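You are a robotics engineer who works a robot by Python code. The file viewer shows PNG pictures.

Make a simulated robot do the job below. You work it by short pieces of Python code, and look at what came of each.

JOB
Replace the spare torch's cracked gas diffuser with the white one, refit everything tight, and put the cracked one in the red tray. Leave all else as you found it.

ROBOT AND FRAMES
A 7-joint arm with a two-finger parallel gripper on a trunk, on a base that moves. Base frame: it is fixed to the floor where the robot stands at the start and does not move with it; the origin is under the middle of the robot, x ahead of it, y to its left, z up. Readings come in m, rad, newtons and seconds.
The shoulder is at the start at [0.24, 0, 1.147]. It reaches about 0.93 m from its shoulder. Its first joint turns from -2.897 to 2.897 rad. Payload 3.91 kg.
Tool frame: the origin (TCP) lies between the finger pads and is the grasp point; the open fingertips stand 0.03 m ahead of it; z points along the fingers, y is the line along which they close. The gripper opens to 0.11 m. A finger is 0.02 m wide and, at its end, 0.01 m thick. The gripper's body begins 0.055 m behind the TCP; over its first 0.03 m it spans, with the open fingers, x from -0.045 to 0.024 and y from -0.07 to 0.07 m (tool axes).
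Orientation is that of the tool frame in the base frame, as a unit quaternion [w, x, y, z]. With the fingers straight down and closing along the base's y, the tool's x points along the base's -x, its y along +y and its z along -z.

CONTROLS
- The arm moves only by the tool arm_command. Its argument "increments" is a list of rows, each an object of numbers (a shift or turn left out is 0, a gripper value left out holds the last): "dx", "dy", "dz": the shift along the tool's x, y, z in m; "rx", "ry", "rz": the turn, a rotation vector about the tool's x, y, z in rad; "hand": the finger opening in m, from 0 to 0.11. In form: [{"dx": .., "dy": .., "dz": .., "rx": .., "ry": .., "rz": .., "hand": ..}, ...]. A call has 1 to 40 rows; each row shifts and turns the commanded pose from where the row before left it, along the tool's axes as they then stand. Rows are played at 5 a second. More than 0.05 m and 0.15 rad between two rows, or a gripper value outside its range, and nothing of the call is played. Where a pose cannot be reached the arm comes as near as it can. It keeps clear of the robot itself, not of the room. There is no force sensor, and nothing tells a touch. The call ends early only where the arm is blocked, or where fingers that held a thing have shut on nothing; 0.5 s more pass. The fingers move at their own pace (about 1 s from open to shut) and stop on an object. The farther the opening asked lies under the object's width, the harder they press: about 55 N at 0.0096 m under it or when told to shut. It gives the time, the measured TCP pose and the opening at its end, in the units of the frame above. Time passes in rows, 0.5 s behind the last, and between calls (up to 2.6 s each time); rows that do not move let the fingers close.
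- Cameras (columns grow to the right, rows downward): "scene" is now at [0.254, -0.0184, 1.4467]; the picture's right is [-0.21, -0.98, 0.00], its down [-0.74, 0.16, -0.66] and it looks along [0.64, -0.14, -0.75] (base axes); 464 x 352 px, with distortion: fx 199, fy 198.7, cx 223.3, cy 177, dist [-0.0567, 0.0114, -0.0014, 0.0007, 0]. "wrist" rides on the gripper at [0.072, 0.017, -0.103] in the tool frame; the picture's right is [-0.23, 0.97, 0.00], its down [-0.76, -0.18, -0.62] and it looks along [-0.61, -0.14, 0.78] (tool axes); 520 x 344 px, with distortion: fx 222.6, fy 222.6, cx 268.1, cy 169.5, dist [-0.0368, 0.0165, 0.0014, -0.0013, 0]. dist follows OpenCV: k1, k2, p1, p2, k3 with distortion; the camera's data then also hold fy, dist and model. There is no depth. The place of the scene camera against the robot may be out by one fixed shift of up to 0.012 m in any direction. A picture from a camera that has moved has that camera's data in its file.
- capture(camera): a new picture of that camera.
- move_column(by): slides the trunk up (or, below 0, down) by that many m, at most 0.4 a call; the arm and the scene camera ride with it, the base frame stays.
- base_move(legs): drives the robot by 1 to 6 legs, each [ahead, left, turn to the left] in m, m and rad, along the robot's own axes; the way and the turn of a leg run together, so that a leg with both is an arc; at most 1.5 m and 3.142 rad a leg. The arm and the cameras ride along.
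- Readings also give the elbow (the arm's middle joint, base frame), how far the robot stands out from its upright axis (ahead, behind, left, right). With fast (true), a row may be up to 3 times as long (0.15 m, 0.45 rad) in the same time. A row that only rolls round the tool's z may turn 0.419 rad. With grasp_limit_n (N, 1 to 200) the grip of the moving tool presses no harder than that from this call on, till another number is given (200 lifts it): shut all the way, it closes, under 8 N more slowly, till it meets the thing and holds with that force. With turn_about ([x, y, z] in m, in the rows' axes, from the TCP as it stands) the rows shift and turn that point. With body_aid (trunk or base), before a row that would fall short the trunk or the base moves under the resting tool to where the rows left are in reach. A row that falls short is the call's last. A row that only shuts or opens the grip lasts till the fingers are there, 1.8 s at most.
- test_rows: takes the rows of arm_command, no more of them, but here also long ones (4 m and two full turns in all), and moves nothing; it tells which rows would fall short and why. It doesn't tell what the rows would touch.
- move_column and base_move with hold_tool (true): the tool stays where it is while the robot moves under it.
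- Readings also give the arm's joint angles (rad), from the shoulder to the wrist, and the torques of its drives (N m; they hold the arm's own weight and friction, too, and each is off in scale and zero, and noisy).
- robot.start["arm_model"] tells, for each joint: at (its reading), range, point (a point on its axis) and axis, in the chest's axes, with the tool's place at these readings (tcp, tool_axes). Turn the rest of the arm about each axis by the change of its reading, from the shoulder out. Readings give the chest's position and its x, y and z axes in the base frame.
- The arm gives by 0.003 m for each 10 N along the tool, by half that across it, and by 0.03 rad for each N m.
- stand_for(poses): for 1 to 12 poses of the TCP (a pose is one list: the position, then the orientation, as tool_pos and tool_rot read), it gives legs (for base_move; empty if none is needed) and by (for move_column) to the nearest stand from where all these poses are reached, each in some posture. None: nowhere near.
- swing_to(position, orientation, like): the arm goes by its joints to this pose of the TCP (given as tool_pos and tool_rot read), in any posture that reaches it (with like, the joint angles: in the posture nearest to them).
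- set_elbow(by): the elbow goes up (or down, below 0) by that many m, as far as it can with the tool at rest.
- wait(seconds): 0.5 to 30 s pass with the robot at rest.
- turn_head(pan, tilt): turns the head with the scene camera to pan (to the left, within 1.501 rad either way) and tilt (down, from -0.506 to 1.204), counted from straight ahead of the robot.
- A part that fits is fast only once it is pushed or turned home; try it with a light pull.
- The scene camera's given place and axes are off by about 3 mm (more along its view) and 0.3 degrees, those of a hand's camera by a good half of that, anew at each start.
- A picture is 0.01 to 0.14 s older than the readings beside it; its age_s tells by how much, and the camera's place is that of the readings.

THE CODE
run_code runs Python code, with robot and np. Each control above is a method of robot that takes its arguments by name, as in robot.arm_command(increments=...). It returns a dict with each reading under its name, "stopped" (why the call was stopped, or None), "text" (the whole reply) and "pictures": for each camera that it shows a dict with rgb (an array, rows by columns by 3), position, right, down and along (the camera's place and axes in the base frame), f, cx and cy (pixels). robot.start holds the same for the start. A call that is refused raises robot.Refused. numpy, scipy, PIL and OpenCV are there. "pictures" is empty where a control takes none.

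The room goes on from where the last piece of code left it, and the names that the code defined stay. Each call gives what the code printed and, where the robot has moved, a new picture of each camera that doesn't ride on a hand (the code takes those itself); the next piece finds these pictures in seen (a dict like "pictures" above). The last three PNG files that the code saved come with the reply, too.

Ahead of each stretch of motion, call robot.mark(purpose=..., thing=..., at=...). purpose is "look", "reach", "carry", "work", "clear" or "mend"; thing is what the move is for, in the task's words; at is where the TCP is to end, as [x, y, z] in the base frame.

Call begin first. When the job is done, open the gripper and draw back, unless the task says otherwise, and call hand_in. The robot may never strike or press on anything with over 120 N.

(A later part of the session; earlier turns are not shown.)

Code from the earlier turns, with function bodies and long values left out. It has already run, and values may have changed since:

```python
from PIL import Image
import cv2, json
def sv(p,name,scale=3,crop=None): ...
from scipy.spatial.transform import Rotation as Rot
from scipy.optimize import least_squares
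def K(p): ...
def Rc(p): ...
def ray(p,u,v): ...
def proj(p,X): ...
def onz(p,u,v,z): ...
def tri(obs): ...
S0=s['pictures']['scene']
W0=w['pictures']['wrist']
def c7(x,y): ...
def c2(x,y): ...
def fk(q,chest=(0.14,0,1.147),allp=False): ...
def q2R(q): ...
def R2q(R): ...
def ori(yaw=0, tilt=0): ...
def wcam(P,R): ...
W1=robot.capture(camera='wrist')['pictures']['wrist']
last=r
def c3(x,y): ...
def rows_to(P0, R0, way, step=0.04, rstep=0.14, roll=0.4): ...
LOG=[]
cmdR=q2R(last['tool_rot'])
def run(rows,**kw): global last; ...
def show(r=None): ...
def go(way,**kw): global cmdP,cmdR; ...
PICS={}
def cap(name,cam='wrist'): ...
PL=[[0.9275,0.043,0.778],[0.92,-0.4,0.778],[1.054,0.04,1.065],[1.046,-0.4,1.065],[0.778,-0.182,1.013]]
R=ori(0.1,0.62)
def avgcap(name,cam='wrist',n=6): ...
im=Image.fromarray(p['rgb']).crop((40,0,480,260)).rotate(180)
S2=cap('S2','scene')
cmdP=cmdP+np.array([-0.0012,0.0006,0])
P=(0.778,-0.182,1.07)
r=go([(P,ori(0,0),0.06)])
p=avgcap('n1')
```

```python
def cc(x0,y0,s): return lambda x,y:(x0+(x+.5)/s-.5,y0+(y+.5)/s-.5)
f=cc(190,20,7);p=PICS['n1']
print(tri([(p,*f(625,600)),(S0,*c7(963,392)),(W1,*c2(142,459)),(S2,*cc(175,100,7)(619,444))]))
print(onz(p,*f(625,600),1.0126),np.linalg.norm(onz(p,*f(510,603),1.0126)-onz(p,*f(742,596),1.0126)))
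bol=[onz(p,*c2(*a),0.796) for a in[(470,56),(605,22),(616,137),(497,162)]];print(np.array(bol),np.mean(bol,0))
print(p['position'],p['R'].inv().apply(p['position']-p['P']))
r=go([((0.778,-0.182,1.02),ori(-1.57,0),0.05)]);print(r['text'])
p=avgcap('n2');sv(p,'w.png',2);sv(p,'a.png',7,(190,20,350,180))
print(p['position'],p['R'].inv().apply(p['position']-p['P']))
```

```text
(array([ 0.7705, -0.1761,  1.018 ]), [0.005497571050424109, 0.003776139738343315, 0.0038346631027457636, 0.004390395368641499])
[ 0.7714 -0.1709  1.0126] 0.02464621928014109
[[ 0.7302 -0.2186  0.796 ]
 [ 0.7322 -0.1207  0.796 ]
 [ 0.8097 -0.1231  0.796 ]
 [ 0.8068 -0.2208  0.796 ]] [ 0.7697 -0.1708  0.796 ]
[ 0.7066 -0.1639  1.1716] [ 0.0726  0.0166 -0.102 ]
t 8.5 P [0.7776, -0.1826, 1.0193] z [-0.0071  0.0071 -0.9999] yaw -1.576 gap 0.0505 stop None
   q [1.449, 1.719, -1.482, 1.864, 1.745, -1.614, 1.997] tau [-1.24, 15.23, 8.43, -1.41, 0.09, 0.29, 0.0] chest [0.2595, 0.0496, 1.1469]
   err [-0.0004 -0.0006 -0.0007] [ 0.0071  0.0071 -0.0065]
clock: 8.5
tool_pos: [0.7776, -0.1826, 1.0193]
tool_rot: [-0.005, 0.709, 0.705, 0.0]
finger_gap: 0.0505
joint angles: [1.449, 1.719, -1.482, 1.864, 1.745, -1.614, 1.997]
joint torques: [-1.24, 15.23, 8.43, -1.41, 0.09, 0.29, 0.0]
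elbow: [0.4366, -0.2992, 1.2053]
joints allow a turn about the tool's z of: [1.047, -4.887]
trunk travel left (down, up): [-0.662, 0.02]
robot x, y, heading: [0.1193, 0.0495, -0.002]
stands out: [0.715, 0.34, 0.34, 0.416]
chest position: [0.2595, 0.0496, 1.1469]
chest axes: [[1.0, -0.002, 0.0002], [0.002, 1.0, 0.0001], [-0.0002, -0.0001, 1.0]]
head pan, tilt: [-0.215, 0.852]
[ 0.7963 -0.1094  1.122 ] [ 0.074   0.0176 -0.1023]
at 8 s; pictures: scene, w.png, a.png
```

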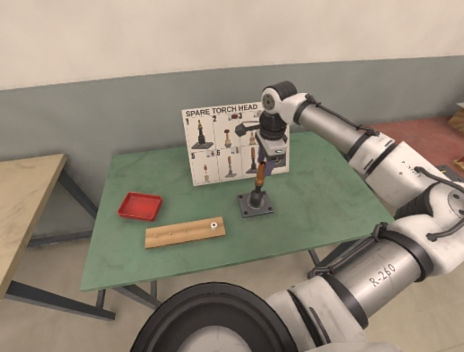

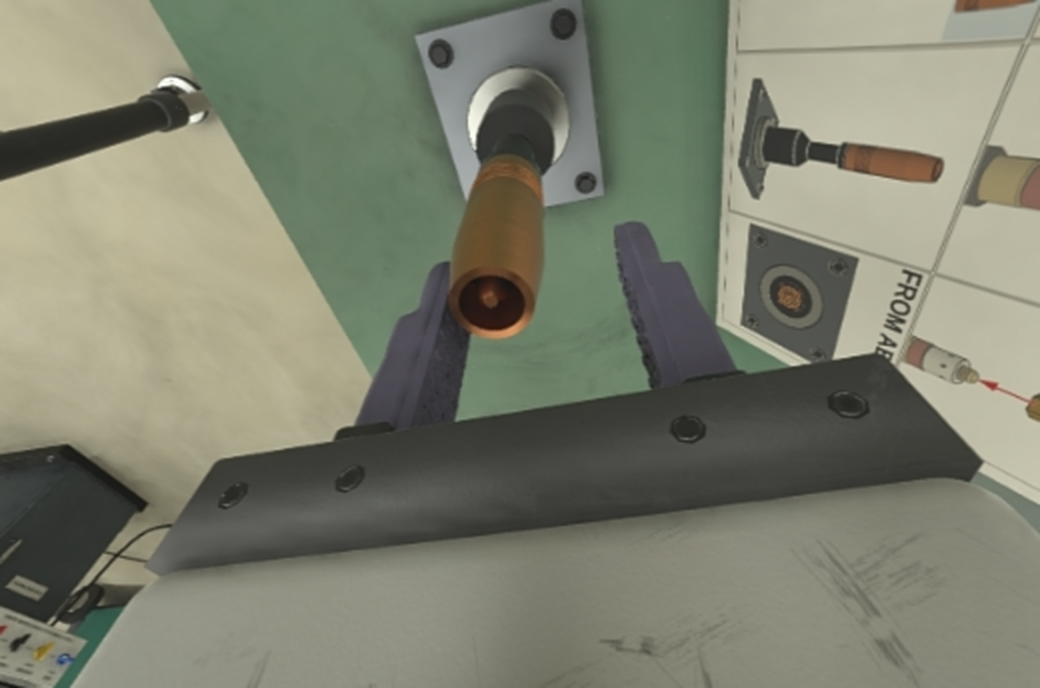

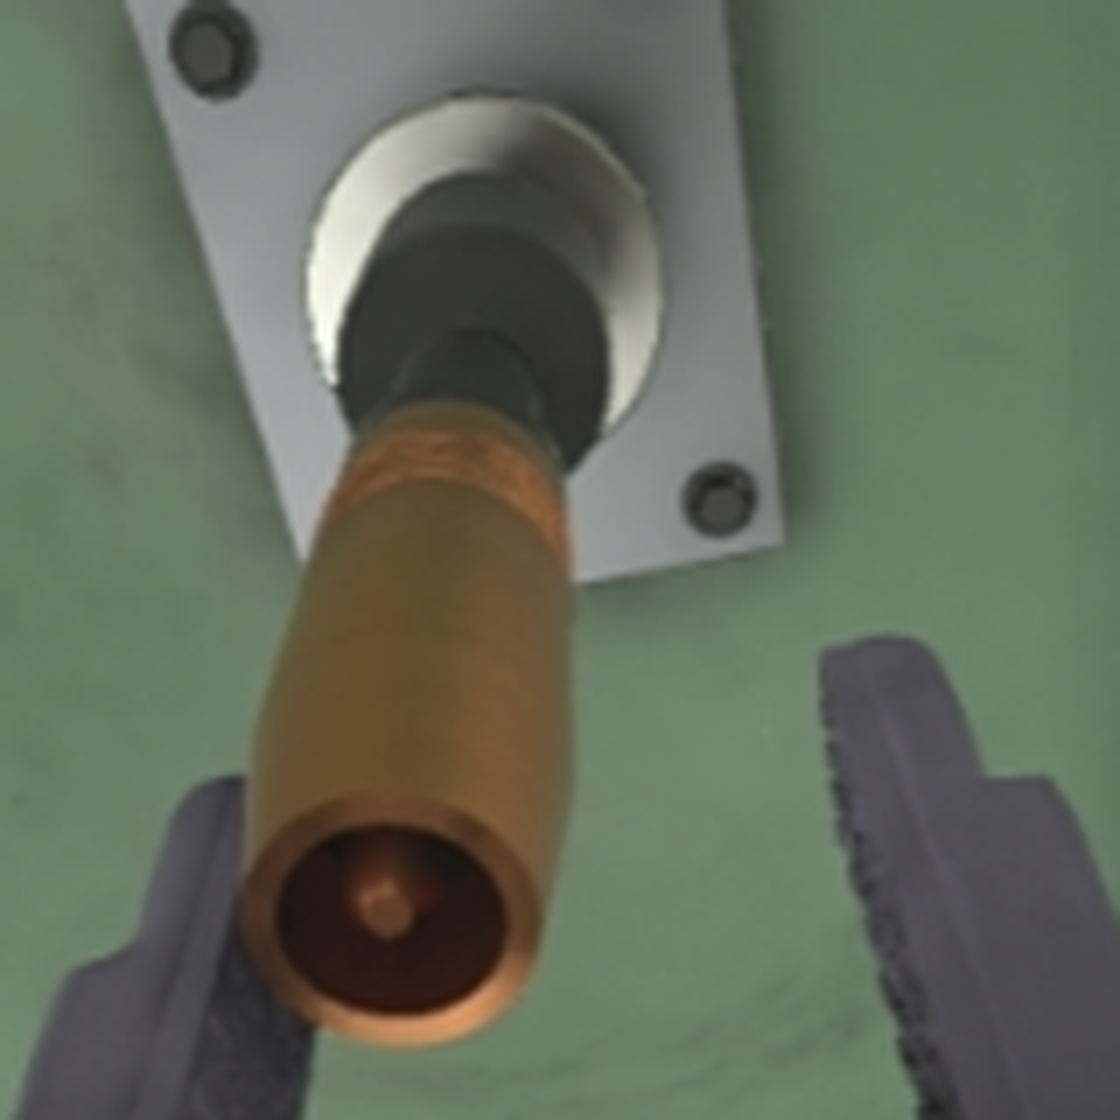

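```python
n1=PICS['n1'];n2=PICS['n2']
print('top',tri([(n1,*f(625,600)),(n2,*f(393,919))]))
print('tip',tri([(n1,*f(623,592)),(n2,*f(388,914))]))
print('b1',tri([(n1,*c2(605,22)),(n2,*f(210,50))]))
print('b2',tri([(n1,*f(826,343)),(n2,*c2(564,23))]))
print('b3',tri([(n1,*f(409,428)),(n2,*f(720,502))]))
print('c1',tri([(n1,*f(888,383)),(n2,*c2(581,-3))]))
print('c2',tri([(n1,*f(370,490)),(n2,*f(785,543))]))
print('plBR',tri([(n1,*c2(374,293)),(n2,*c2(716,325))]))
for k,p in [('W0',dict(W0,P=np.array(robot.start['tool_pos']),R=q2R(robot.start['tool_rot'])))]+[(k,PICS[k]) for k in('pl1','n1','n2')]:
    print(k,p['R'].inv().apply(p['position']-p['P']),(p['R'].inv()*Rot.from_matrix(Rc(p))).as_rotvec())
for r in [robot.start]+LOG:
    P,R=fk(r['joint angles'],chest=np.zeros(3));C=np.array(r['chest axes']).T
    print(C@P+r['chest position']-r['tool_pos'],(Rot.from_matrix(C@R)*q2R(r['tool_rot']).inv()).as_rotvec())
```

```text
top (array([ 0.7683, -0.1709,  1.0212]), [0.0005167254889809433, 0.0005167254889806138])
tip (array([ 0.7678, -0.171 ,  1.0202]), [0.0005036781683057143, 0.0005036781683056988])
b1 (array([ 0.7314, -0.1227,  0.8103]), [0.0004101920110447037, 0.00041019201104480166])
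b2 (array([ 0.807 , -0.125 ,  0.8081]), [0.000320898673108574, 0.0003208986731085946])
b3 (array([ 0.803 , -0.2193,  0.8109]), [0.0004870161173245624, 0.0004870161173245973])
c1 (array([ 0.8177, -0.1141,  0.813 ]), [0.00146857732584458, 0.001468577325844422])
c2 (array([ 0.815 , -0.2323,  0.8076]), [2.41447014568105e-05, 2.4144701456697067e-05])
plBR (array([ 0.8948, -0.37  ,  0.8072]), [0.0003176099979746178, 0.0003176099979745139])
W0 [ 0.0707  0.0175 -0.1031] [-0.4759 -0.6027  1.7231]
pl1 [ 0.0718  0.0182 -0.103 ] [-0.4799 -0.6047  1.7221]
n1 [ 0.0726  0.0166 -0.102 ] [-0.4789 -0.6016  1.7251]
n2 [ 0.074   0.0176 -0.1023] [-0.4813 -0.6004  1.7219]
[ 0.0011 -0.0006 -0.0002] [-0.0006  0.0013  0.0009]
[0.0002 0.0004 0.    ] [-0.0001 -0.0024  0.0004]
[-0.0004  0.      0.0003] [ 0.0029 -0.0019  0.0002]
[ 0.0004  0.0001 -0.0003] [-0.0016 -0.0029  0.0027]
at 8 s; pictures: none, as the robot has not moved
```

```python
HE_t=np.array([0.072,0.017,-0.103]);HE_R=Rot.from_rotvec([-0.479,-0.6024,1.7231])
def est(p=None,r=None):
    r=r or last
    P,R=fk(r['joint angles'],chest=np.zeros(3))
    Ps=[np.array(r['tool_pos'])];Rs=[q2R(r['tool_rot'])]
    C=Rot.from_rotvec([0,0,0.0019]).as_matrix()
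    Ps.append(C@P+r['chest position']);Rs.append(Rot.from_matrix(C@R))
    if p is not None:
        Rt=Rot.from_matrix(Rc(p))*HE_R.inv();Rs.append(Rt);Ps.append(p['position']-Rt.apply(HE_t))
    return Ps,Rs
def rep(p=None):
    Ps,Rs=est(p)
    for P,R in zip(Ps,Rs): print('    d',((P-cmdP)*1e3).round(1),((R*cmdR.inv()).as_rotvec()*1e3).round(1))
TC=dict(position=HE_t,right=HE_R.as_matrix()[:,0],down=HE_R.as_matrix()[:,1],along=HE_R.as_matrix()[:,2],**{k:W0[k] for k in('f','fy','cx','cy','dist')})
AX=np.array([0.7682,-0.1712])
robot.mark(purpose='reach',thing='nozzle of the spare torch',at=[*AX,0.98])
r=go([((*AX,1.008),ori(-1.57,0),0.05),((*AX,0.98),ori(-1.57,0),0.05)],step=0.02)
p=avgcap('n3');p['r']=last;rep(p);sv(p,'w.png',2);sv(p,'a.png',7,(190,60,350,220))
print(proj(TC,[[0,0,-0.041],[0,0,0],[0,0,0.055],[0,0,0.17]]))
```

```text
t 9.4 P [0.7695, -0.171, 0.9782] z [-0.0057  0.0057 -1.    ] yaw -1.571 gap 0.0507 stop None
   q [1.461, 1.679, -1.55, 1.932, 1.686, -1.553, 2.04] tau [-0.06, 14.96, 8.54, -0.78, 0.03, 0.0, -0.05] chest [0.2597, 0.0497, 1.1468]
   err [ 0.0013  0.0002 -0.0018] [ 0.0057  0.0057 -0.0008]
    d [ 1.3  0.2 -1.8] [ 5.7  5.7 -0.8]
    d [ 2.1  3.3 -1.6] [5.6 3.9 2.8]
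    d [ 1.6  3.2 -1.2] [ 7.   6.1 -1.5]
[[267.4556 214.6503]
 [267.5913 158.3278]
 [267.6699 116.3381]
 [267.729   73.9574]]
at 9 s; pictures: scene, w.png, a.png
```

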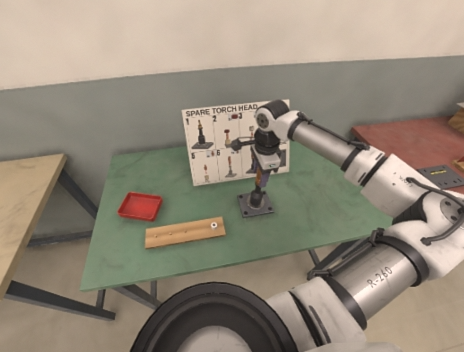

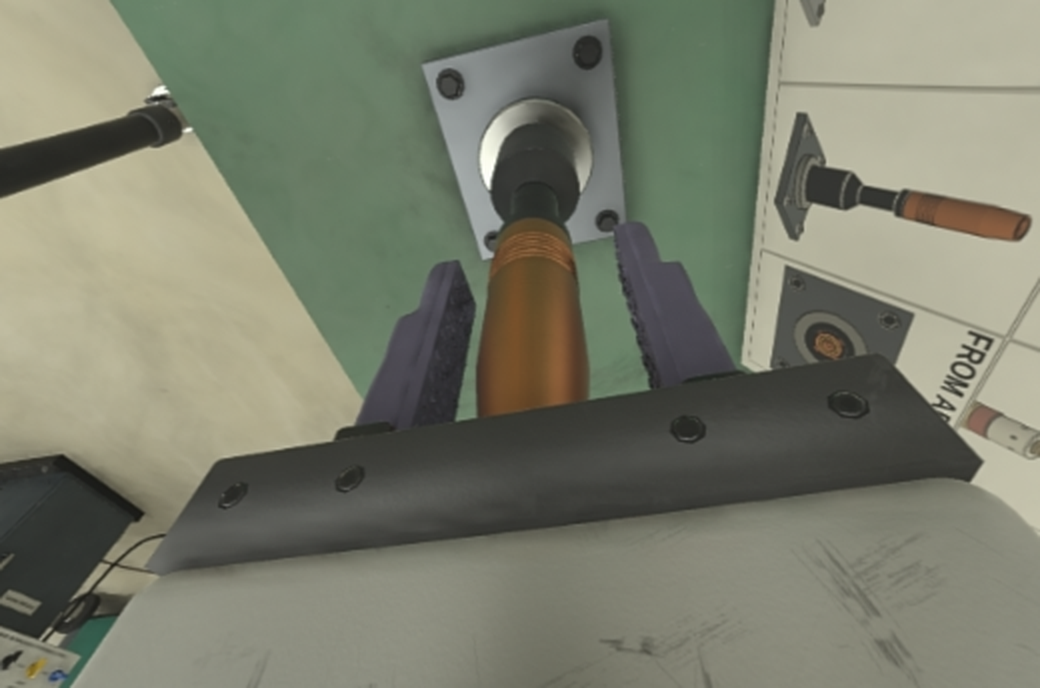

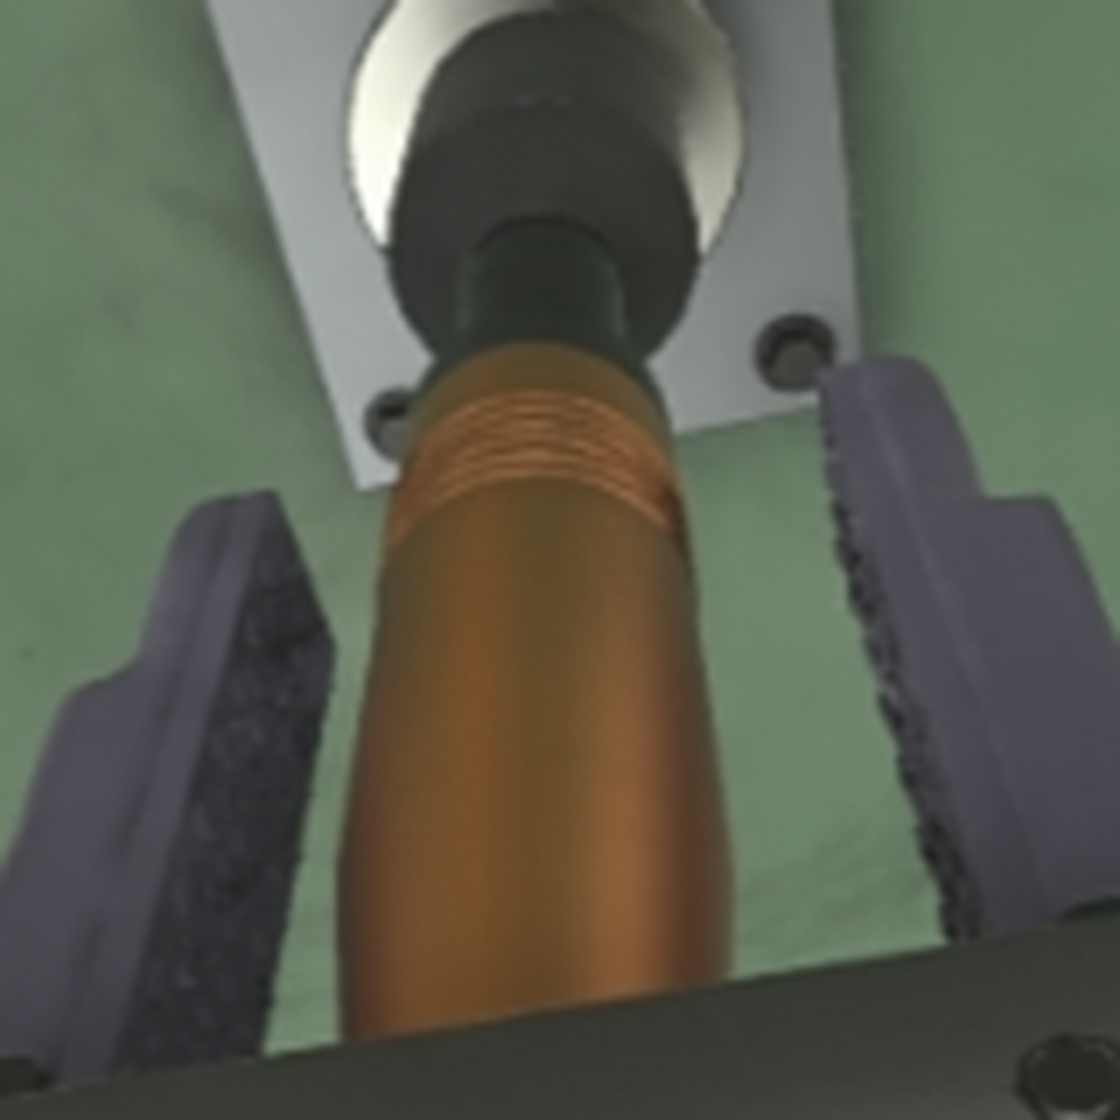

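```python
def tile(items,name,s=14,half=16,cols=4,gain=1.0,marks=None):
    ims=[]
    for it in items:
        p,u,v=it[:3];u0,v0=int(round(u))-half,int(round(v))-half
        a=np.clip(np.asarray(Image.fromarray(p['rgb']).crop((u0,v0,u0+2*half,v0+2*half)).resize((2*half*s,2*half*s),Image.BICUBIC)).astype(float)*gain,0,255).astype('uint8').copy()
        for (mu,mv) in (it[3] if len(it)>3 else [(u,v)]):
            cv2.circle(a,(int((mu-u0+.5)*s),int((mv-v0+.5)*s)),2,(255,0,0),-1)
        cv2.putText(a,f'{u0},{v0}',(3,14),0,0.5,(255,255,0),1);ims.append(a)
    while len(ims)%cols: ims.append(np.zeros_like(ims[0]))
    Image.fromarray(np.vstack([np.hstack(ims[i:i+cols]) for i in range(0,len(ims),cols)])).save(name)
it=[]
for p,g in[(PICS['pl1'],0.11),(n1,0.06),(PICS['n3'],0.0505)]:
    for sg in(-1,1):
        m=proj(TC,[[0.01,sg*g/2,0.03],[-0.01,sg*g/2,0.03],[0,sg*g/2,0.03]]);it.append((p,*m[2],m));print(g,sg,m[:2].round(2).tolist())
tile([it[i] for i in(0,2,4,1,3,5)],'a.png',s=12,half=22,cols=3,gain=1.3)
```

```text
0.11 -1 [[186.13, 136.12], [198.2, 159.13]]
0.11 1 [[350.52, 100.93], [350.71, 129.05]]
0.06 -1 [[220.48, 128.58], [230.31, 152.71]]
0.06 1 [[310.28, 109.34], [313.61, 136.27]]
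0.0505 -1 [[227.22, 127.11], [236.58, 151.46]]
0.0505 1 [[302.81, 110.92], [306.71, 137.62]]
at 9 s; pictures: a.png
```

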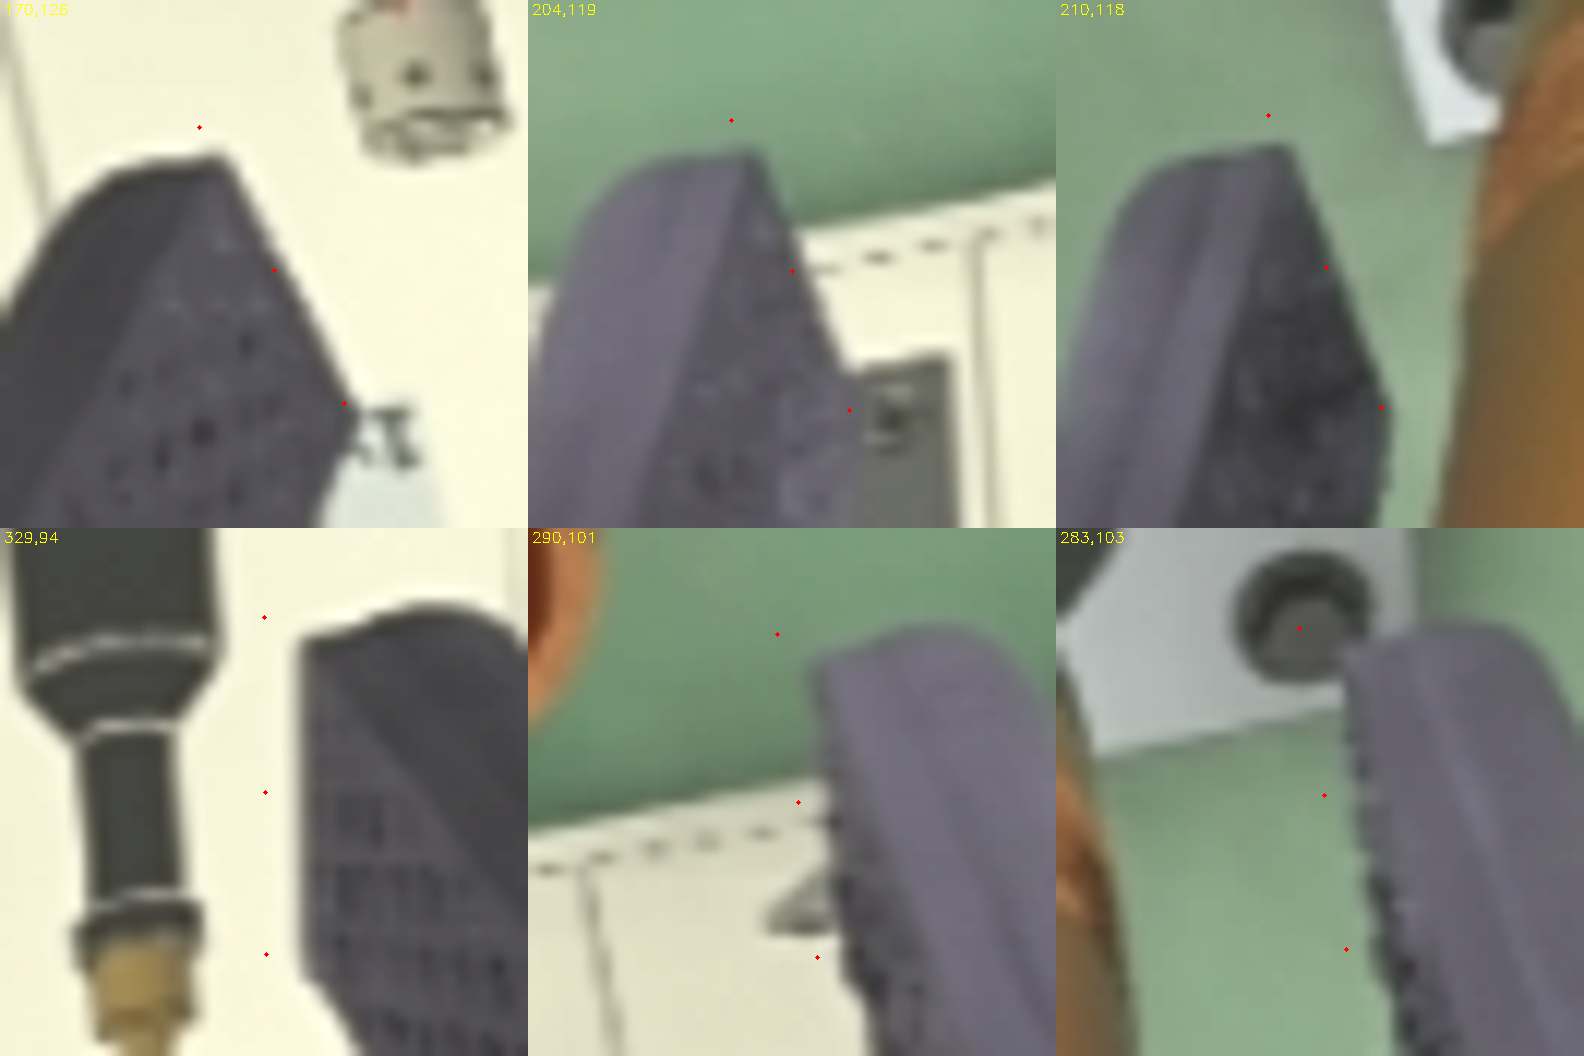

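```python
from scipy.ndimage import map_coordinates, spline_filter
def coef(p):
    if 'co' not in p: p['co']=[spline_filter(p['rgb'][...,c].astype(float)) for c in range(3)]
    return p['co']
def snap(p,uv,nrm,rng=2.5,thr=6):
    t=np.arange(-rng-0.5,rng+0.51,0.1);out=[]
    H,Wd=p['rgb'].shape[:2]
    for a,n in zip(uv,nrm):
        pts=a+t[:,None]*n
        if pts.min()<1 or pts[:,0].max()>Wd-2 or pts[:,1].max()>H-2: continue
        v=np.array([map_coordinates(c,[pts[:,1],pts[:,0]],prefilter=False) for c in coef(p)])
        g=np.linalg.norm(v[:,10:]-v[:,:-10],axis=0);i=g.argmax()
        if g[i]<thr or i==0 or i==len(g)-1: continue
        d=0.5*(g[i-1]-g[i+1])/(g[i-1]-2*g[i]+g[i+1]);out.append(a+(t[i+5]+0.1*d)*n)
    return np.array(out).reshape(-1,2)
def snap3(p,cam,X,rng=2.5,thr=6,keep=None):
    uv=proj(cam,X);tg=np.gradient(uv,axis=0);n=np.c_[-tg[:,1],tg[:,0]];n/=np.linalg.norm(n,axis=1)[:,None]
    if keep is not None: k=keep(uv);uv=uv[k];n=n[k]
    return snap(p,uv,n,rng,thr)
def und(uv,p=W0):
    n=cv2.undistortPointsIter(np.array(uv,float).reshape(-1,1,2),K(p),np.array(p['dist'],float),None,None,(3,50,1e-9))[:,0]
    d=np.c_[n,np.ones(len(n))];return d/np.linalg.norm(d,axis=1)[:,None]
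def mkcam(o,R):
    M=R.as_matrix();return dict(TC,position=np.array(o),right=M[:,0],down=M[:,1],along=M[:,2])
F=222.6
def circ(c,r,a0=0,a1=2*np.pi,n=40):
    a=np.linspace(a0,a1,n);return np.array(c)+r*np.c_[np.cos(a),np.sin(a),0*a]
def sil(o,c,r,z0,z1,sg,n=15):
    v=np.array(o[:2])-c[:2];D=np.linalg.norm(v);a=np.arctan2(v[1],v[0])+sg*np.arccos(r/D)
    return np.c_[np.full(n,c[0]+r*np.cos(a)),np.full(n,c[1]+r*np.sin(a)),np.linspace(z0,z1,n)]
def r_line(o,d,A,B):
    n=np.cross(A-o,B-o);return F*d@(n/np.linalg.norm(n))
def r_circ(o,d,c,r):
    t=(c[2]-o[2])/d[:,2];X=o+t[:,None]*d;v=X-c;rr=np.linalg.norm(v,axis=1);u=v/rr[:,None];tg=np.c_[-u[:,1],u[:,0],0*rr]
    n=np.cross(tg,d);n/=np.linalg.norm(n,axis=1)[:,None];return F*(rr-r)*np.abs((n*u).sum(1))/t
def r_cyl(o,d,c,r):
    h=np.linalg.norm(d[:,:2],axis=1);v=np.array(c[:2])-o[:2];dist=np.abs(d[:,0]*v[1]-d[:,1]*v[0])/h;t=(d[:,:2]@v)/h**2
    return F*(dist-r)/t
def r_pt(o,d,X):
    v=X-o;v=v/np.linalg.norm(v,axis=-1,keepdims=True);return (F*(v-d)).ravel()
G=dict(ax=0.7682,ay=-0.1718,px=0.7682,py=-0.1718,pyaw=-0.032,hx=0.049,hy=0.059,pz=0.806,nz=1.021,nro=0.0117,nri=0.009,nr=0.0145,fw=0.0095,fo=0.0005,fz=0.03)
def plate(G):
    R=Rot.from_rotvec([0,0,G['pyaw']]);return R.apply([[sx*G['hx'],sy*G['hy'],0] for sx,sy in[(1,1),(1,-1),(-1,-1),(-1,1)]])+[G['px'],G['py'],G['pz']]
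n1['r']=LOG[1];n2['r']=LOG[2];PICS['pl1']['r']=LOG[0];n3=PICS['n3']
def prior(p):
    Ps,Rs=est(p,p['r']);p['P0']=np.average(Ps,0,weights=[1,2,2]);p['R0']=Rot.concatenate(Rs).mean(weights=[1,2,2]);p['TP']=p['P0'].copy();p['TR']=p['R0']
Ht=HE_t.copy();HR=HE_R
def cam_of(p): return mkcam(p['TP']+p['TR'].apply(Ht),p['TR']*HR)
for p in(n1,n2,n3):prior(p)
def draw(p,sets,name,crop=(190,0,350,220),s=6,pts=()):
    a=np.asarray(Image.fromarray(p['rgb']).crop(crop).resize(((crop[2]-crop[0])*s,(crop[3]-crop[1])*s),Image.BICUBIC)).copy()
    for uv in sets:
        cv2.polylines(a,[((np.array(uv)-crop[:2]+.5)*s*16).astype(np.int32)],False,(0,255,255),1,cv2.LINE_AA,4)
    for uv in pts:
        for q in uv: cv2.circle(a,tuple(((q-crop[:2]+.5)*s).astype(int).tolist()),2,(255,0,0),-1)
    if name: Image.fromarray(a).save(name)
    return a
ims=[]
for p in(n1,n2,n3):
    c=cam_of(p);C=plate(G);ax=np.array([G['ax'],G['ay'],G['nz']])
    sets=[proj(c,np.linspace(C[i],C[(i+1)%4],10)) for i in range(4)]+[proj(c,circ(ax,G[k])) for k in('nro','nri')]+[proj(c,sil(c['position'],ax,G['nr'],0.95,0.995,sg)) for sg in(1,-1)]
    ims.append(draw(p,sets,None,crop=(200,0,330,220),s=4))
Image.fromarray(np.hstack(ims)).save('a.png')
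```

```text
at 9 s; pictures: a.png
```

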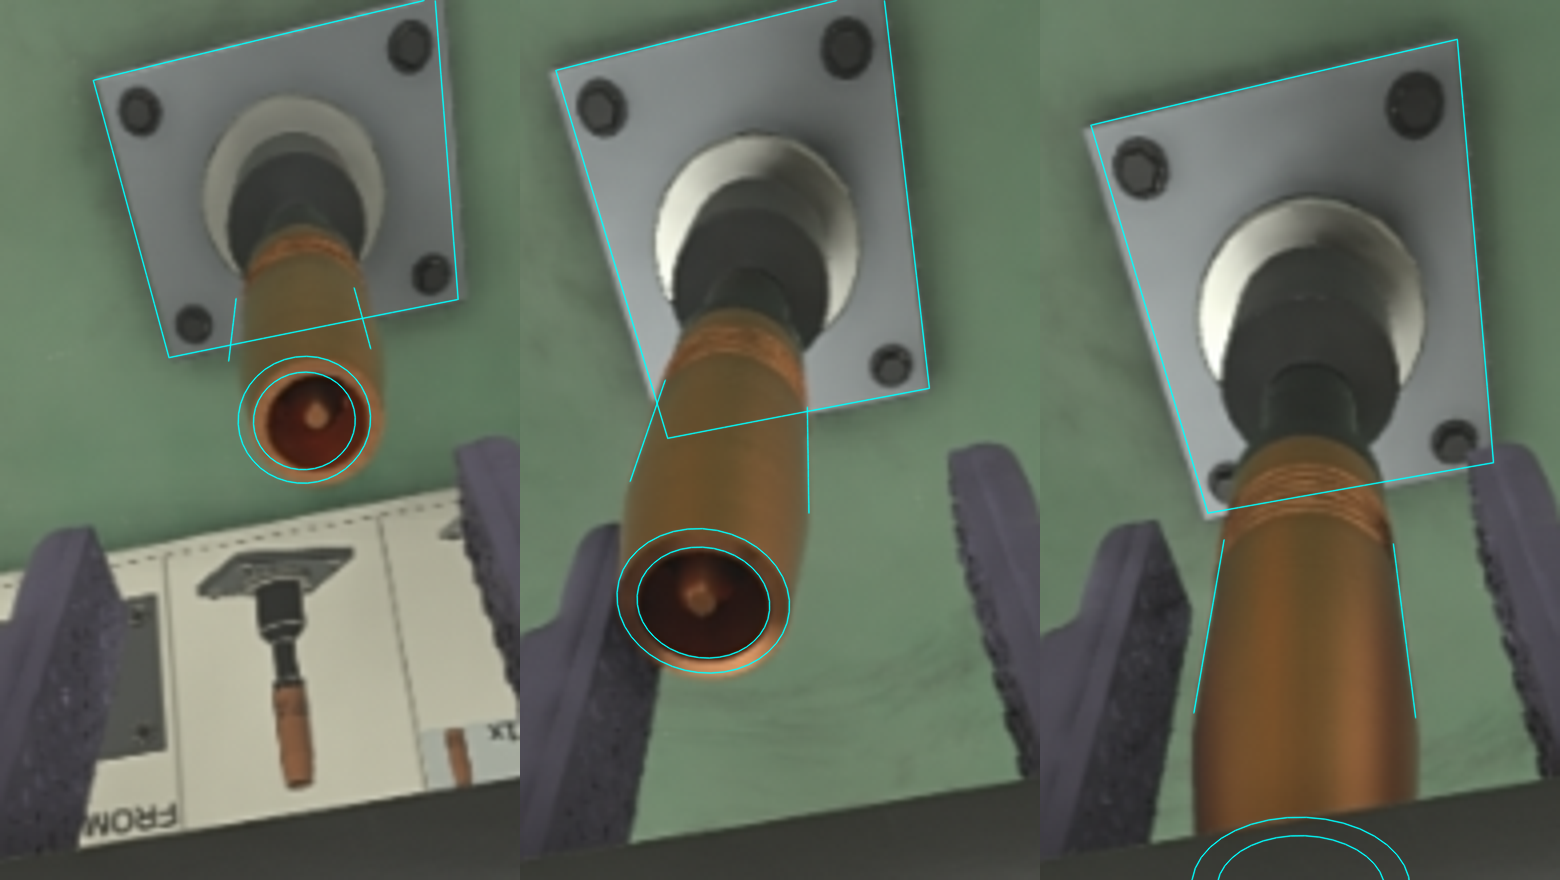

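```python
FING=[]
for g,sg,o,fr,bk in[(0.11,-1,(170,126),(226,154),(360,412)),(0.11,1,(329,94),(300,109),(301,447)),(0.0597,-1,(204,119),(232,147),(337,415)),(0.0597,1,(290,101),(277,132),None),(0.0505,-1,(210,118),(236,143),(335,412)),(0.0505,1,(283,103),(282,122),None)]:
    for sx,q in((1,fr),(-1,bk)):
        if q: FING.append((sx,sg,g,und([cc(*o,12)(*q)])[0]))
def prim_pts(G,kind,cam):
    if kind[0]=='edge':
        C=plate(G);i=kind[1];return np.linspace(C[i],C[(i+1)%4],24)[2:-2]
    if kind[0]=='circ': return circ([G[kind[1]],G[kind[2]],G[kind[3]]],G[kind[4]])
    if kind[0]=='sil': return sil(cam['position'],np.array([G[kind[1]],G[kind[2]]]),G[kind[3]],kind[4],kind[5],kind[6])
def prim_res(G,kind,o,d):
    if kind[0]=='edge':
        C=plate(G);i=kind[1];return r_line(o,d,C[i],C[(i+1)%4])
    if kind[0]=='circ': return r_circ(o,d,np.array([G[kind[1]],G[kind[2]],G[kind[3]]]),G[kind[4]])
    if kind[0]=='sil': return r_cyl(o,d,[G[kind[1]],G[kind[2]]],G[kind[3]])
    if kind[0]=='pt': return r_pt(o,d,np.array([G[k] for k in kind[1:4]]))
def gather(p,kinds,rng=2.5,occl=None):
    c=cam_of(p);p['obs']=[];p['kinds']=kinds
    for k in kinds:
        X=prim_pts(G,k,c);keep=None
        if k[0]=='edge':
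            # only where the outer side shows green table and the inner side grey plate
            ctr=proj(c,[G['px'],G['py'],G['pz']])[0]
            def keep(uv):
                v=uv-ctr;v/=np.linalg.norm(v,axis=1)[:,None];ok=[]
                for a,b in zip(uv+v*6,uv-v*4):
                    if min(a[1],b[1],a[0],b[0])<1 or max(a[0],b[0])>517 or max(a[1],b[1])>341: ok.append(False);continue
                    A=p['rgb'][int(a[1]),int(a[0])].astype(int);B=p['rgb'][int(b[1]),int(b[0])].astype(int)
                    ok.append(A[1]-A[0]>8 and A[1]-A[2]>8 and abs(B[0]-B[2])<14 and B[1]>=B[0]-1 and B[1]-B[2]<8)
                return np.array(ok)
        uv=snap3(p,c,X,rng,keep=keep)
        if len(uv): p['obs'].append((k,uv,und(uv)))
def BA(pics,keys,he=True,verbose=True,sp=0.0007,sr=0.0016):
    global Ht,HR
    def unpack(x):
        g=dict(G);g.update(zip(keys,x[:len(keys)]));i=len(keys)
        if he: ht=HE_t+x[i:i+3];hr=Rot.from_rotvec(x[i+3:i+6])*HE_R;i+=6
        else: ht,hr=Ht,HR
        return g,ht,hr,x[i:].reshape(-1,6)
    def rob(r): return np.sign(r)*np.sqrt(np.log1p(r*r))
    def res(x):
        g,ht,hr,ps=unpack(x);out=[]
        if he:
            out+=[(ht-HE_t)/0.002,(hr*HE_R.inv()).as_rotvec()/0.004,[(g['fz']-0.03)/0.001]]
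            for sx,sg,gp,d in FING: out.append(r_pt(ht,hr.apply(d),np.array([sx*g['fw'],sg*(gp/2+g['fo']),g['fz']]))/0.35)
        out.append([(g['px']-g['ax'])/0.0002,(g['py']-g['ay'])/0.0002])
        for p,e in zip(pics,ps):
            P=p['P0']+e[:3];R=Rot.from_rotvec(e[3:])*p['R0'];o=P+R.apply(ht);M=(R*hr).as_matrix()
            out+=[e[:3]/sp,e[3:]/sr]
            for k,uv,d in p['obs']: out.append(rob(prim_res(g,k,o,d@M.T)/0.3)*(0.6 if k[0]!='pt' else 1))
        return np.concatenate(out)
    x0=np.r_[[G[k] for k in keys],np.r_[Ht-HE_t,(HR*HE_R.inv()).as_rotvec()] if he else [],np.ravel([np.r_[p['TP']-p['P0'],(p['TR']*p['R0'].inv()).as_rotvec()] for p in pics])]
    s=least_squares(res,x0,x_scale=1e-3,max_nfev=40);g,Ht,HR,ps=unpack(s.x);G.update(g)
    sd=np.sqrt(np.diag(np.linalg.pinv(s.jac.T@s.jac)))
    for p,e in zip(pics,ps): p['TP']=p['P0']+e[:3];p['TR']=Rot.from_rotvec(e[3:])*p['R0']
    if verbose:
        print({k:(round(float(G[k])*1e3,1),round(float(d)*1e3,1)) for k,d in zip(keys,sd)})
        if he: print('HE',(Ht-HE_t)*1e3,(HR*HE_R.inv()).as_rotvec()*1e3,sd[len(keys):len(keys)+6]*1e3)
        print((ps*1e3).round(1),'cost',s.cost,len(s.fun))
ED=[('edge',i) for i in range(4)];NT=[('circ','ax','ay','nz','nri')];NS=[('sil','ax','ay','nr',0.955,0.99,sg) for sg in(1,-1)]
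n1['TP']=n1['TP']+[0,-0.002,0]
for it_ in range(2):
    gather(n1,ED+NT);gather(n2,ED+NT+NS);gather(n3,ED+NS)
    BA([n1,n2,n3],[k for k in G if k!='nro'],verbose=it_==1)
def overlay(p,crop=(200,0,330,220),s=4):
    c=cam_of(p);return draw(p,[proj(c,prim_pts(G,k,c)) for k,_,_ in p['obs'] if k[0]!='pt'],None,crop=crop,s=s,pts=[uv for _,uv,_ in p['obs']])
Image.fromarray(np.hstack([overlay(p) for p in(n1,n2,n3)])).save('a.png')
for p in(n1,n2,n3): print('true-cmd',((p['TP']-p['cmdP'])*1e3).round(1),((p['TR']*p['cmdR'].inv()).as_rotvec()*1e3).round(1),'TP',p['TP'])
```

```text
{'ax': (767.1, 0.4), 'ay': (-170.6, 0.6), 'px': (767.0, 0.5), 'py': (-170.6, 0.6), 'pyaw': (-25.3, 3.2), 'hx': (48.9, 0.5), 'hy': (58.9, 0.6), 'pz': (811.7, 3.4), 'nz': (1022.2, 1.3), 'nri': (8.9, 0.1), 'nr': (14.5, 0.1), 'fw': (9.5, 0.1), 'fo': (0.5, 0.2), 'fz': (29.9, 0.9)}
HE [ 1.6479 -1.4917  0.3273] [-1.12   -2.8507 -1.4831] [0.5637 0.2812 1.0714 1.2752 2.812  1.9404]
[[-0.2  0.2 -0.2 -1.1 -1.   0.1]
 [ 0.  -0.1  0.3  0.4 -0.9  0.2]
 [ 0.1 -0.1 -0.1 -0.1 -1.2 -0.3]] cost 24.211413524881415 369
true-cmd [ 0.5  2.2 -1.2] [ 0.5  2.4 -0.9] TP [ 0.7785 -0.1798  1.0688]
true-cmd [ 0.5  0.9 -0.8] [ 6.6  4.3 -2.8] TP [ 0.7785 -0.1811  1.0192]
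true-cmd [ 1.9  2.6 -1.6] [6.1 4.  0. ] TP [ 0.7701 -0.1686  0.9784]
at 9 s; pictures: a.png
```

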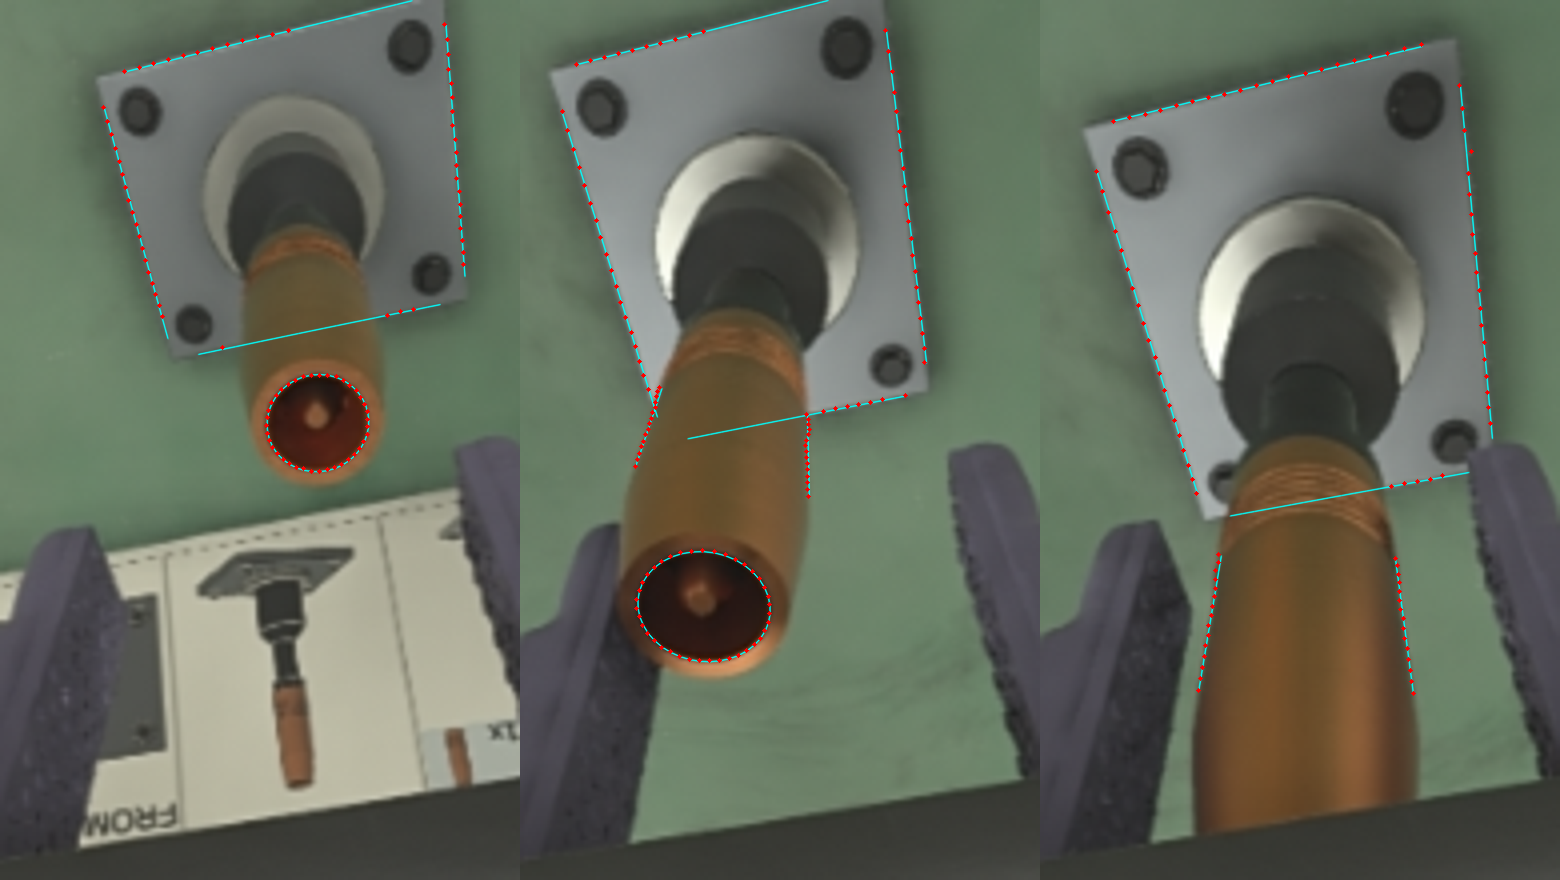

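```python
def sync(p):
    global cmdP,cmdR
    cmdP=p['TP'].copy();cmdR=p['TR']
def loc(name,kinds=None,keys=(),n=4,pr=True):
    p=avgcap(name,n=n);p['r']=last;prior(p)
    if kinds:
        for i in range(2): gather(p,kinds,2.5 if i==0 else 1.5);BA([p],list(keys),he=False,verbose=False)
    if pr: print('   %s TP'%name,p['TP'],'true-cmd',((p['TP']-cmdP)*1e3).round(1),((p['TR']*cmdR.inv()).as_rotvec()*1e3).round(1),'vis-prior',((p['TP']-p['P0'])*1e3).round(1),'off axis',((p['TP'][:2]-[G['ax'],G['ay']])*1e3).round(1))
    return p
AX=np.array([G['ax'],G['ay']]);sync(n3)
r=go([((*AX,0.978),ori(-1.57,0),0.038)])
n4=loc('n4',ED+NS);rep(n4);Image.fromarray(overlay(n4,s=5)).save('a.png')
```

```text
t 10.2 P [0.766, -0.1714, 0.9781] z [ 0.0028 -0.0057 -1.    ] yaw -1.571 gap 0.0374 stop None
   q [1.473, 1.681, -1.55, 1.948, 1.676, -1.55, 2.042] tau [-0.47, 14.91, 8.21, -1.12, 0.07, -0.07, -0.05] chest [0.2597, 0.0497, 1.1468]
   err [-0.0011 -0.0008  0.0001] [-0.0057 -0.0028 -0.0008]
   n4 TP [ 0.7667 -0.1708  0.9784] true-cmd [-0.5 -0.2  0.4] [-4.6 -2.6  1.2] vis-prior [-0.1 -0.8  0.7] off axis [-0.5 -0.2]
    d [-1.1 -0.8  0.1] [-5.7 -2.8 -0.8]
    d [-0.5  1.2  0.3] [-4.4 -1.8  4.9]
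    d [ 0.2  0.6 -1.2] [-5.3 -2.1 -0.5]
at 10 s; pictures: scene, a.png
```

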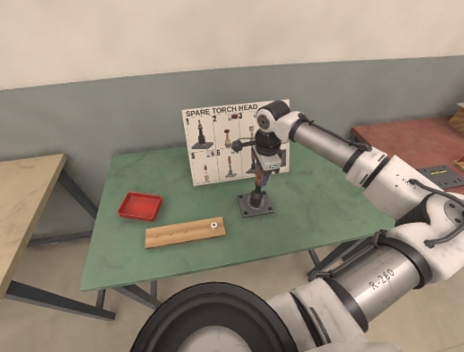

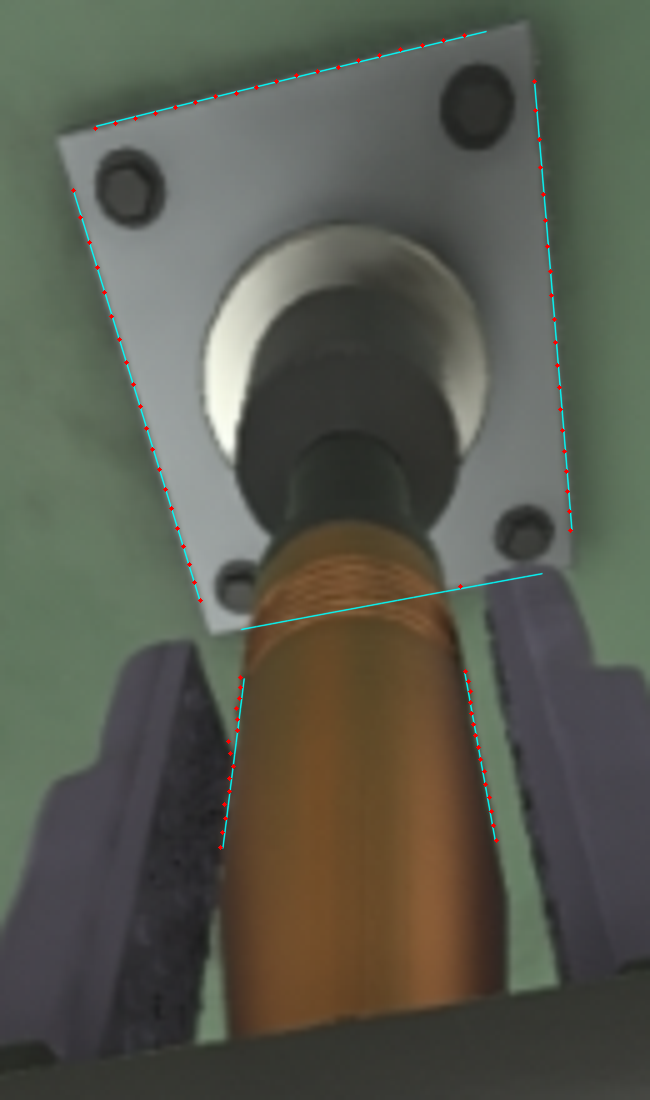

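```python
sync(n4);cmdP=np.array([*AX,0.978])+[-0.0003,0,0.0002]
def jac(r):
    q=np.array(r['joint angles']);P,R=fk(q);J=np.zeros((6,7))
    for i in range(7):
        dq=q.copy();dq[i]+=1e-5;P1,R1=fk(dq);J[:3,i]=(P1-P)/1e-5;J[3:,i]=Rot.from_matrix(R1@R.T).as_rotvec()/1e-5
    return J
def wrench(r0,r=None):
    r=r or last
    dt=np.array(r['joint torques'])-r0['joint torques'];w=1/np.array([.5,.5,.4,.4,.1,.1,.05])
    return np.linalg.lstsq(jac(r).T*w[:,None],dt*w,rcond=None)[0].round(2)
free=last
robot.mark(purpose='work',thing='nozzle of the spare torch',at=[*AX,0.981])
r=go([((*AX,0.978),ori(-1.57,0),None),((*AX,0.978),ori(-1.57,0),0.0)]);print(wrench(free))
n5=loc('n5',ED)
r=go([((*AX,0.981),ori(-1.17,0),0.0)]);print(wrench(free))
n6=loc('n6',ED)
Image.fromarray(np.hstack([overlay(p,s=5) for p in(n5,n6)])).save('a.png')
```

```text
t 11.1 P [0.7661, -0.1713, 0.9782] z [ 0.0042 -0.0042 -1.    ] yaw -1.571 gap 0.0288 stop None
   q [1.473, 1.681, -1.55, 1.948, 1.676, -1.55, 2.042] tau [-0.13, 14.7, 8.05, -0.91, 0.09, -0.09, -0.04] chest [0.2596, 0.0497, 1.1468]
   err [-0.001  -0.0007  0.0002] [-0.0042 -0.0042 -0.0008]
[-1.5  -0.01 -0.49  0.01 -0.28 -0.01]
   n5 TP [ 0.7669 -0.1705  0.9785] true-cmd [-0.3  0.1  0.5] [-5.3 -2.6  1.3] vis-prior [ 0.1 -0.5  0.8] off axis [-0.3  0.1]
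t 12.1 P [0.7668, -0.1697, 0.9793] z [ 0.0028  0.0006 -1.    ] yaw -1.177 gap 0.0288 stop None
   q [1.473, 1.66, -1.534, 1.946, 1.665, -1.569, 1.648] tau [-0.56, 15.68, 10.25, -1.33, -0.07, -0.18, -0.2] chest [0.26, 0.0496, 1.1473]
   err [-0.0003  0.0009 -0.0017] [ 0.0006 -0.0028 -0.0066]
[ 0.43 -0.43  4.78 -0.06  0.11  0.15]
   n6 TP [ 0.7671 -0.171   0.9794] true-cmd [-0.1 -0.4 -1.6] [-1.  -2.3 -5. ] vis-prior [-0.2 -1.  -0.2] off axis [-0.1 -0.4]
at 12 s; pictures: scene, a.png
```

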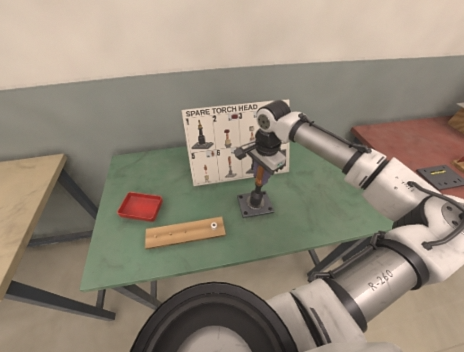

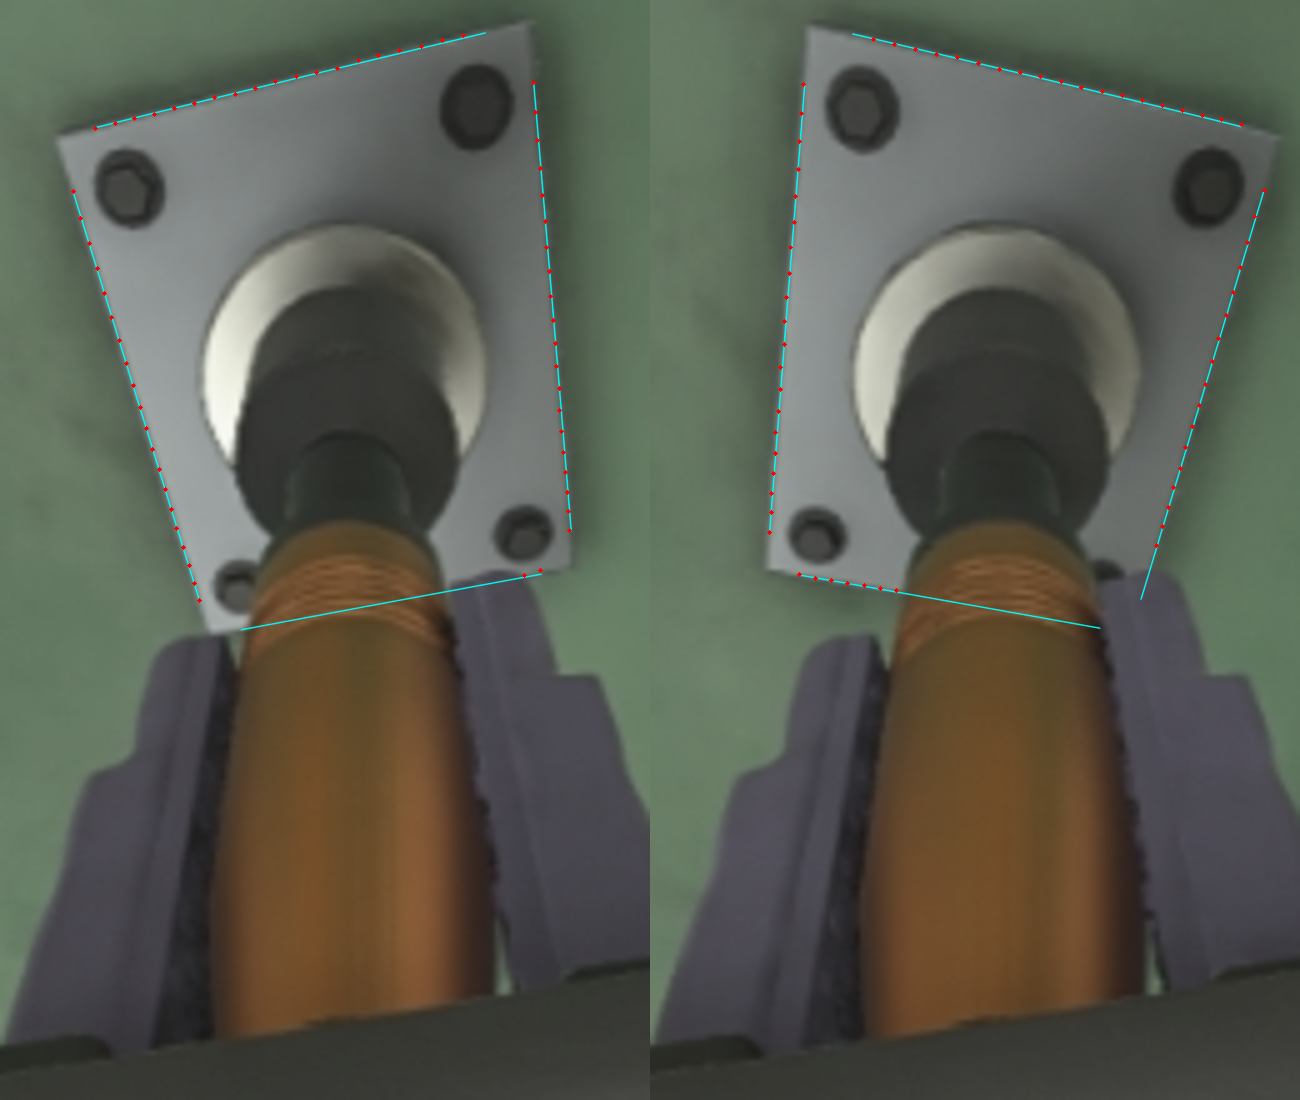

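```python
def yawof(R):
    x=R.apply([-1,0,0]);return np.arctan2(x[1],x[0])
def twist(dyaw,dz=0,hand=None,per=0.145,**kw):
    # dyaw>0: anticlockwise seen from above; dz up
    global cmdP,cmdR
    n=max(1,int(np.ceil(abs(dyaw)/per-1e-9)));rows=[]
    for i in range(n):
        row=dict(rz=-dyaw/n)
        if dz: row['dz']=-dz/n
        if hand is not None: row['hand']=hand
        rows.append(row)
    r=run(rows,**kw);cmdP=cmdP+cmdR.apply([0,0,-dz]);cmdR=cmdR*Rot.from_rotvec([0,0,-dyaw]);show(r);return r
r=twist(1.17,0.004);print(wrench(free))
n7=loc('n7',ED)
Image.fromarray(np.hstack([overlay(p,s=5) for p in(n6,n7)])).save('a.png')
```

```text
t 14.3 P [0.7665, -0.1717, 0.9838] z [ 0.008  0.002 -1.   ] yaw -0.000 gap 0.0288 stop None
   q [1.475, 1.623, -1.496, 1.946, 1.648, -1.613, 0.473] tau [1.54, 15.81, 8.95, -0.88, -0.32, -0.99, -0.09] chest [0.26, 0.0498, 1.1475]
[-6.07 -1.82  2.83 -0.38 -0.61  0.03]
   n7 TP [ 0.767  -0.1711  0.984 ] true-cmd [-0.1 -0.5 -1. ] [ 3.1 -7.3  1. ] vis-prior [ 0.9 -0.9  0.2] off axis [-0.1 -0.5]
at 14 s; pictures: scene, a.png
```

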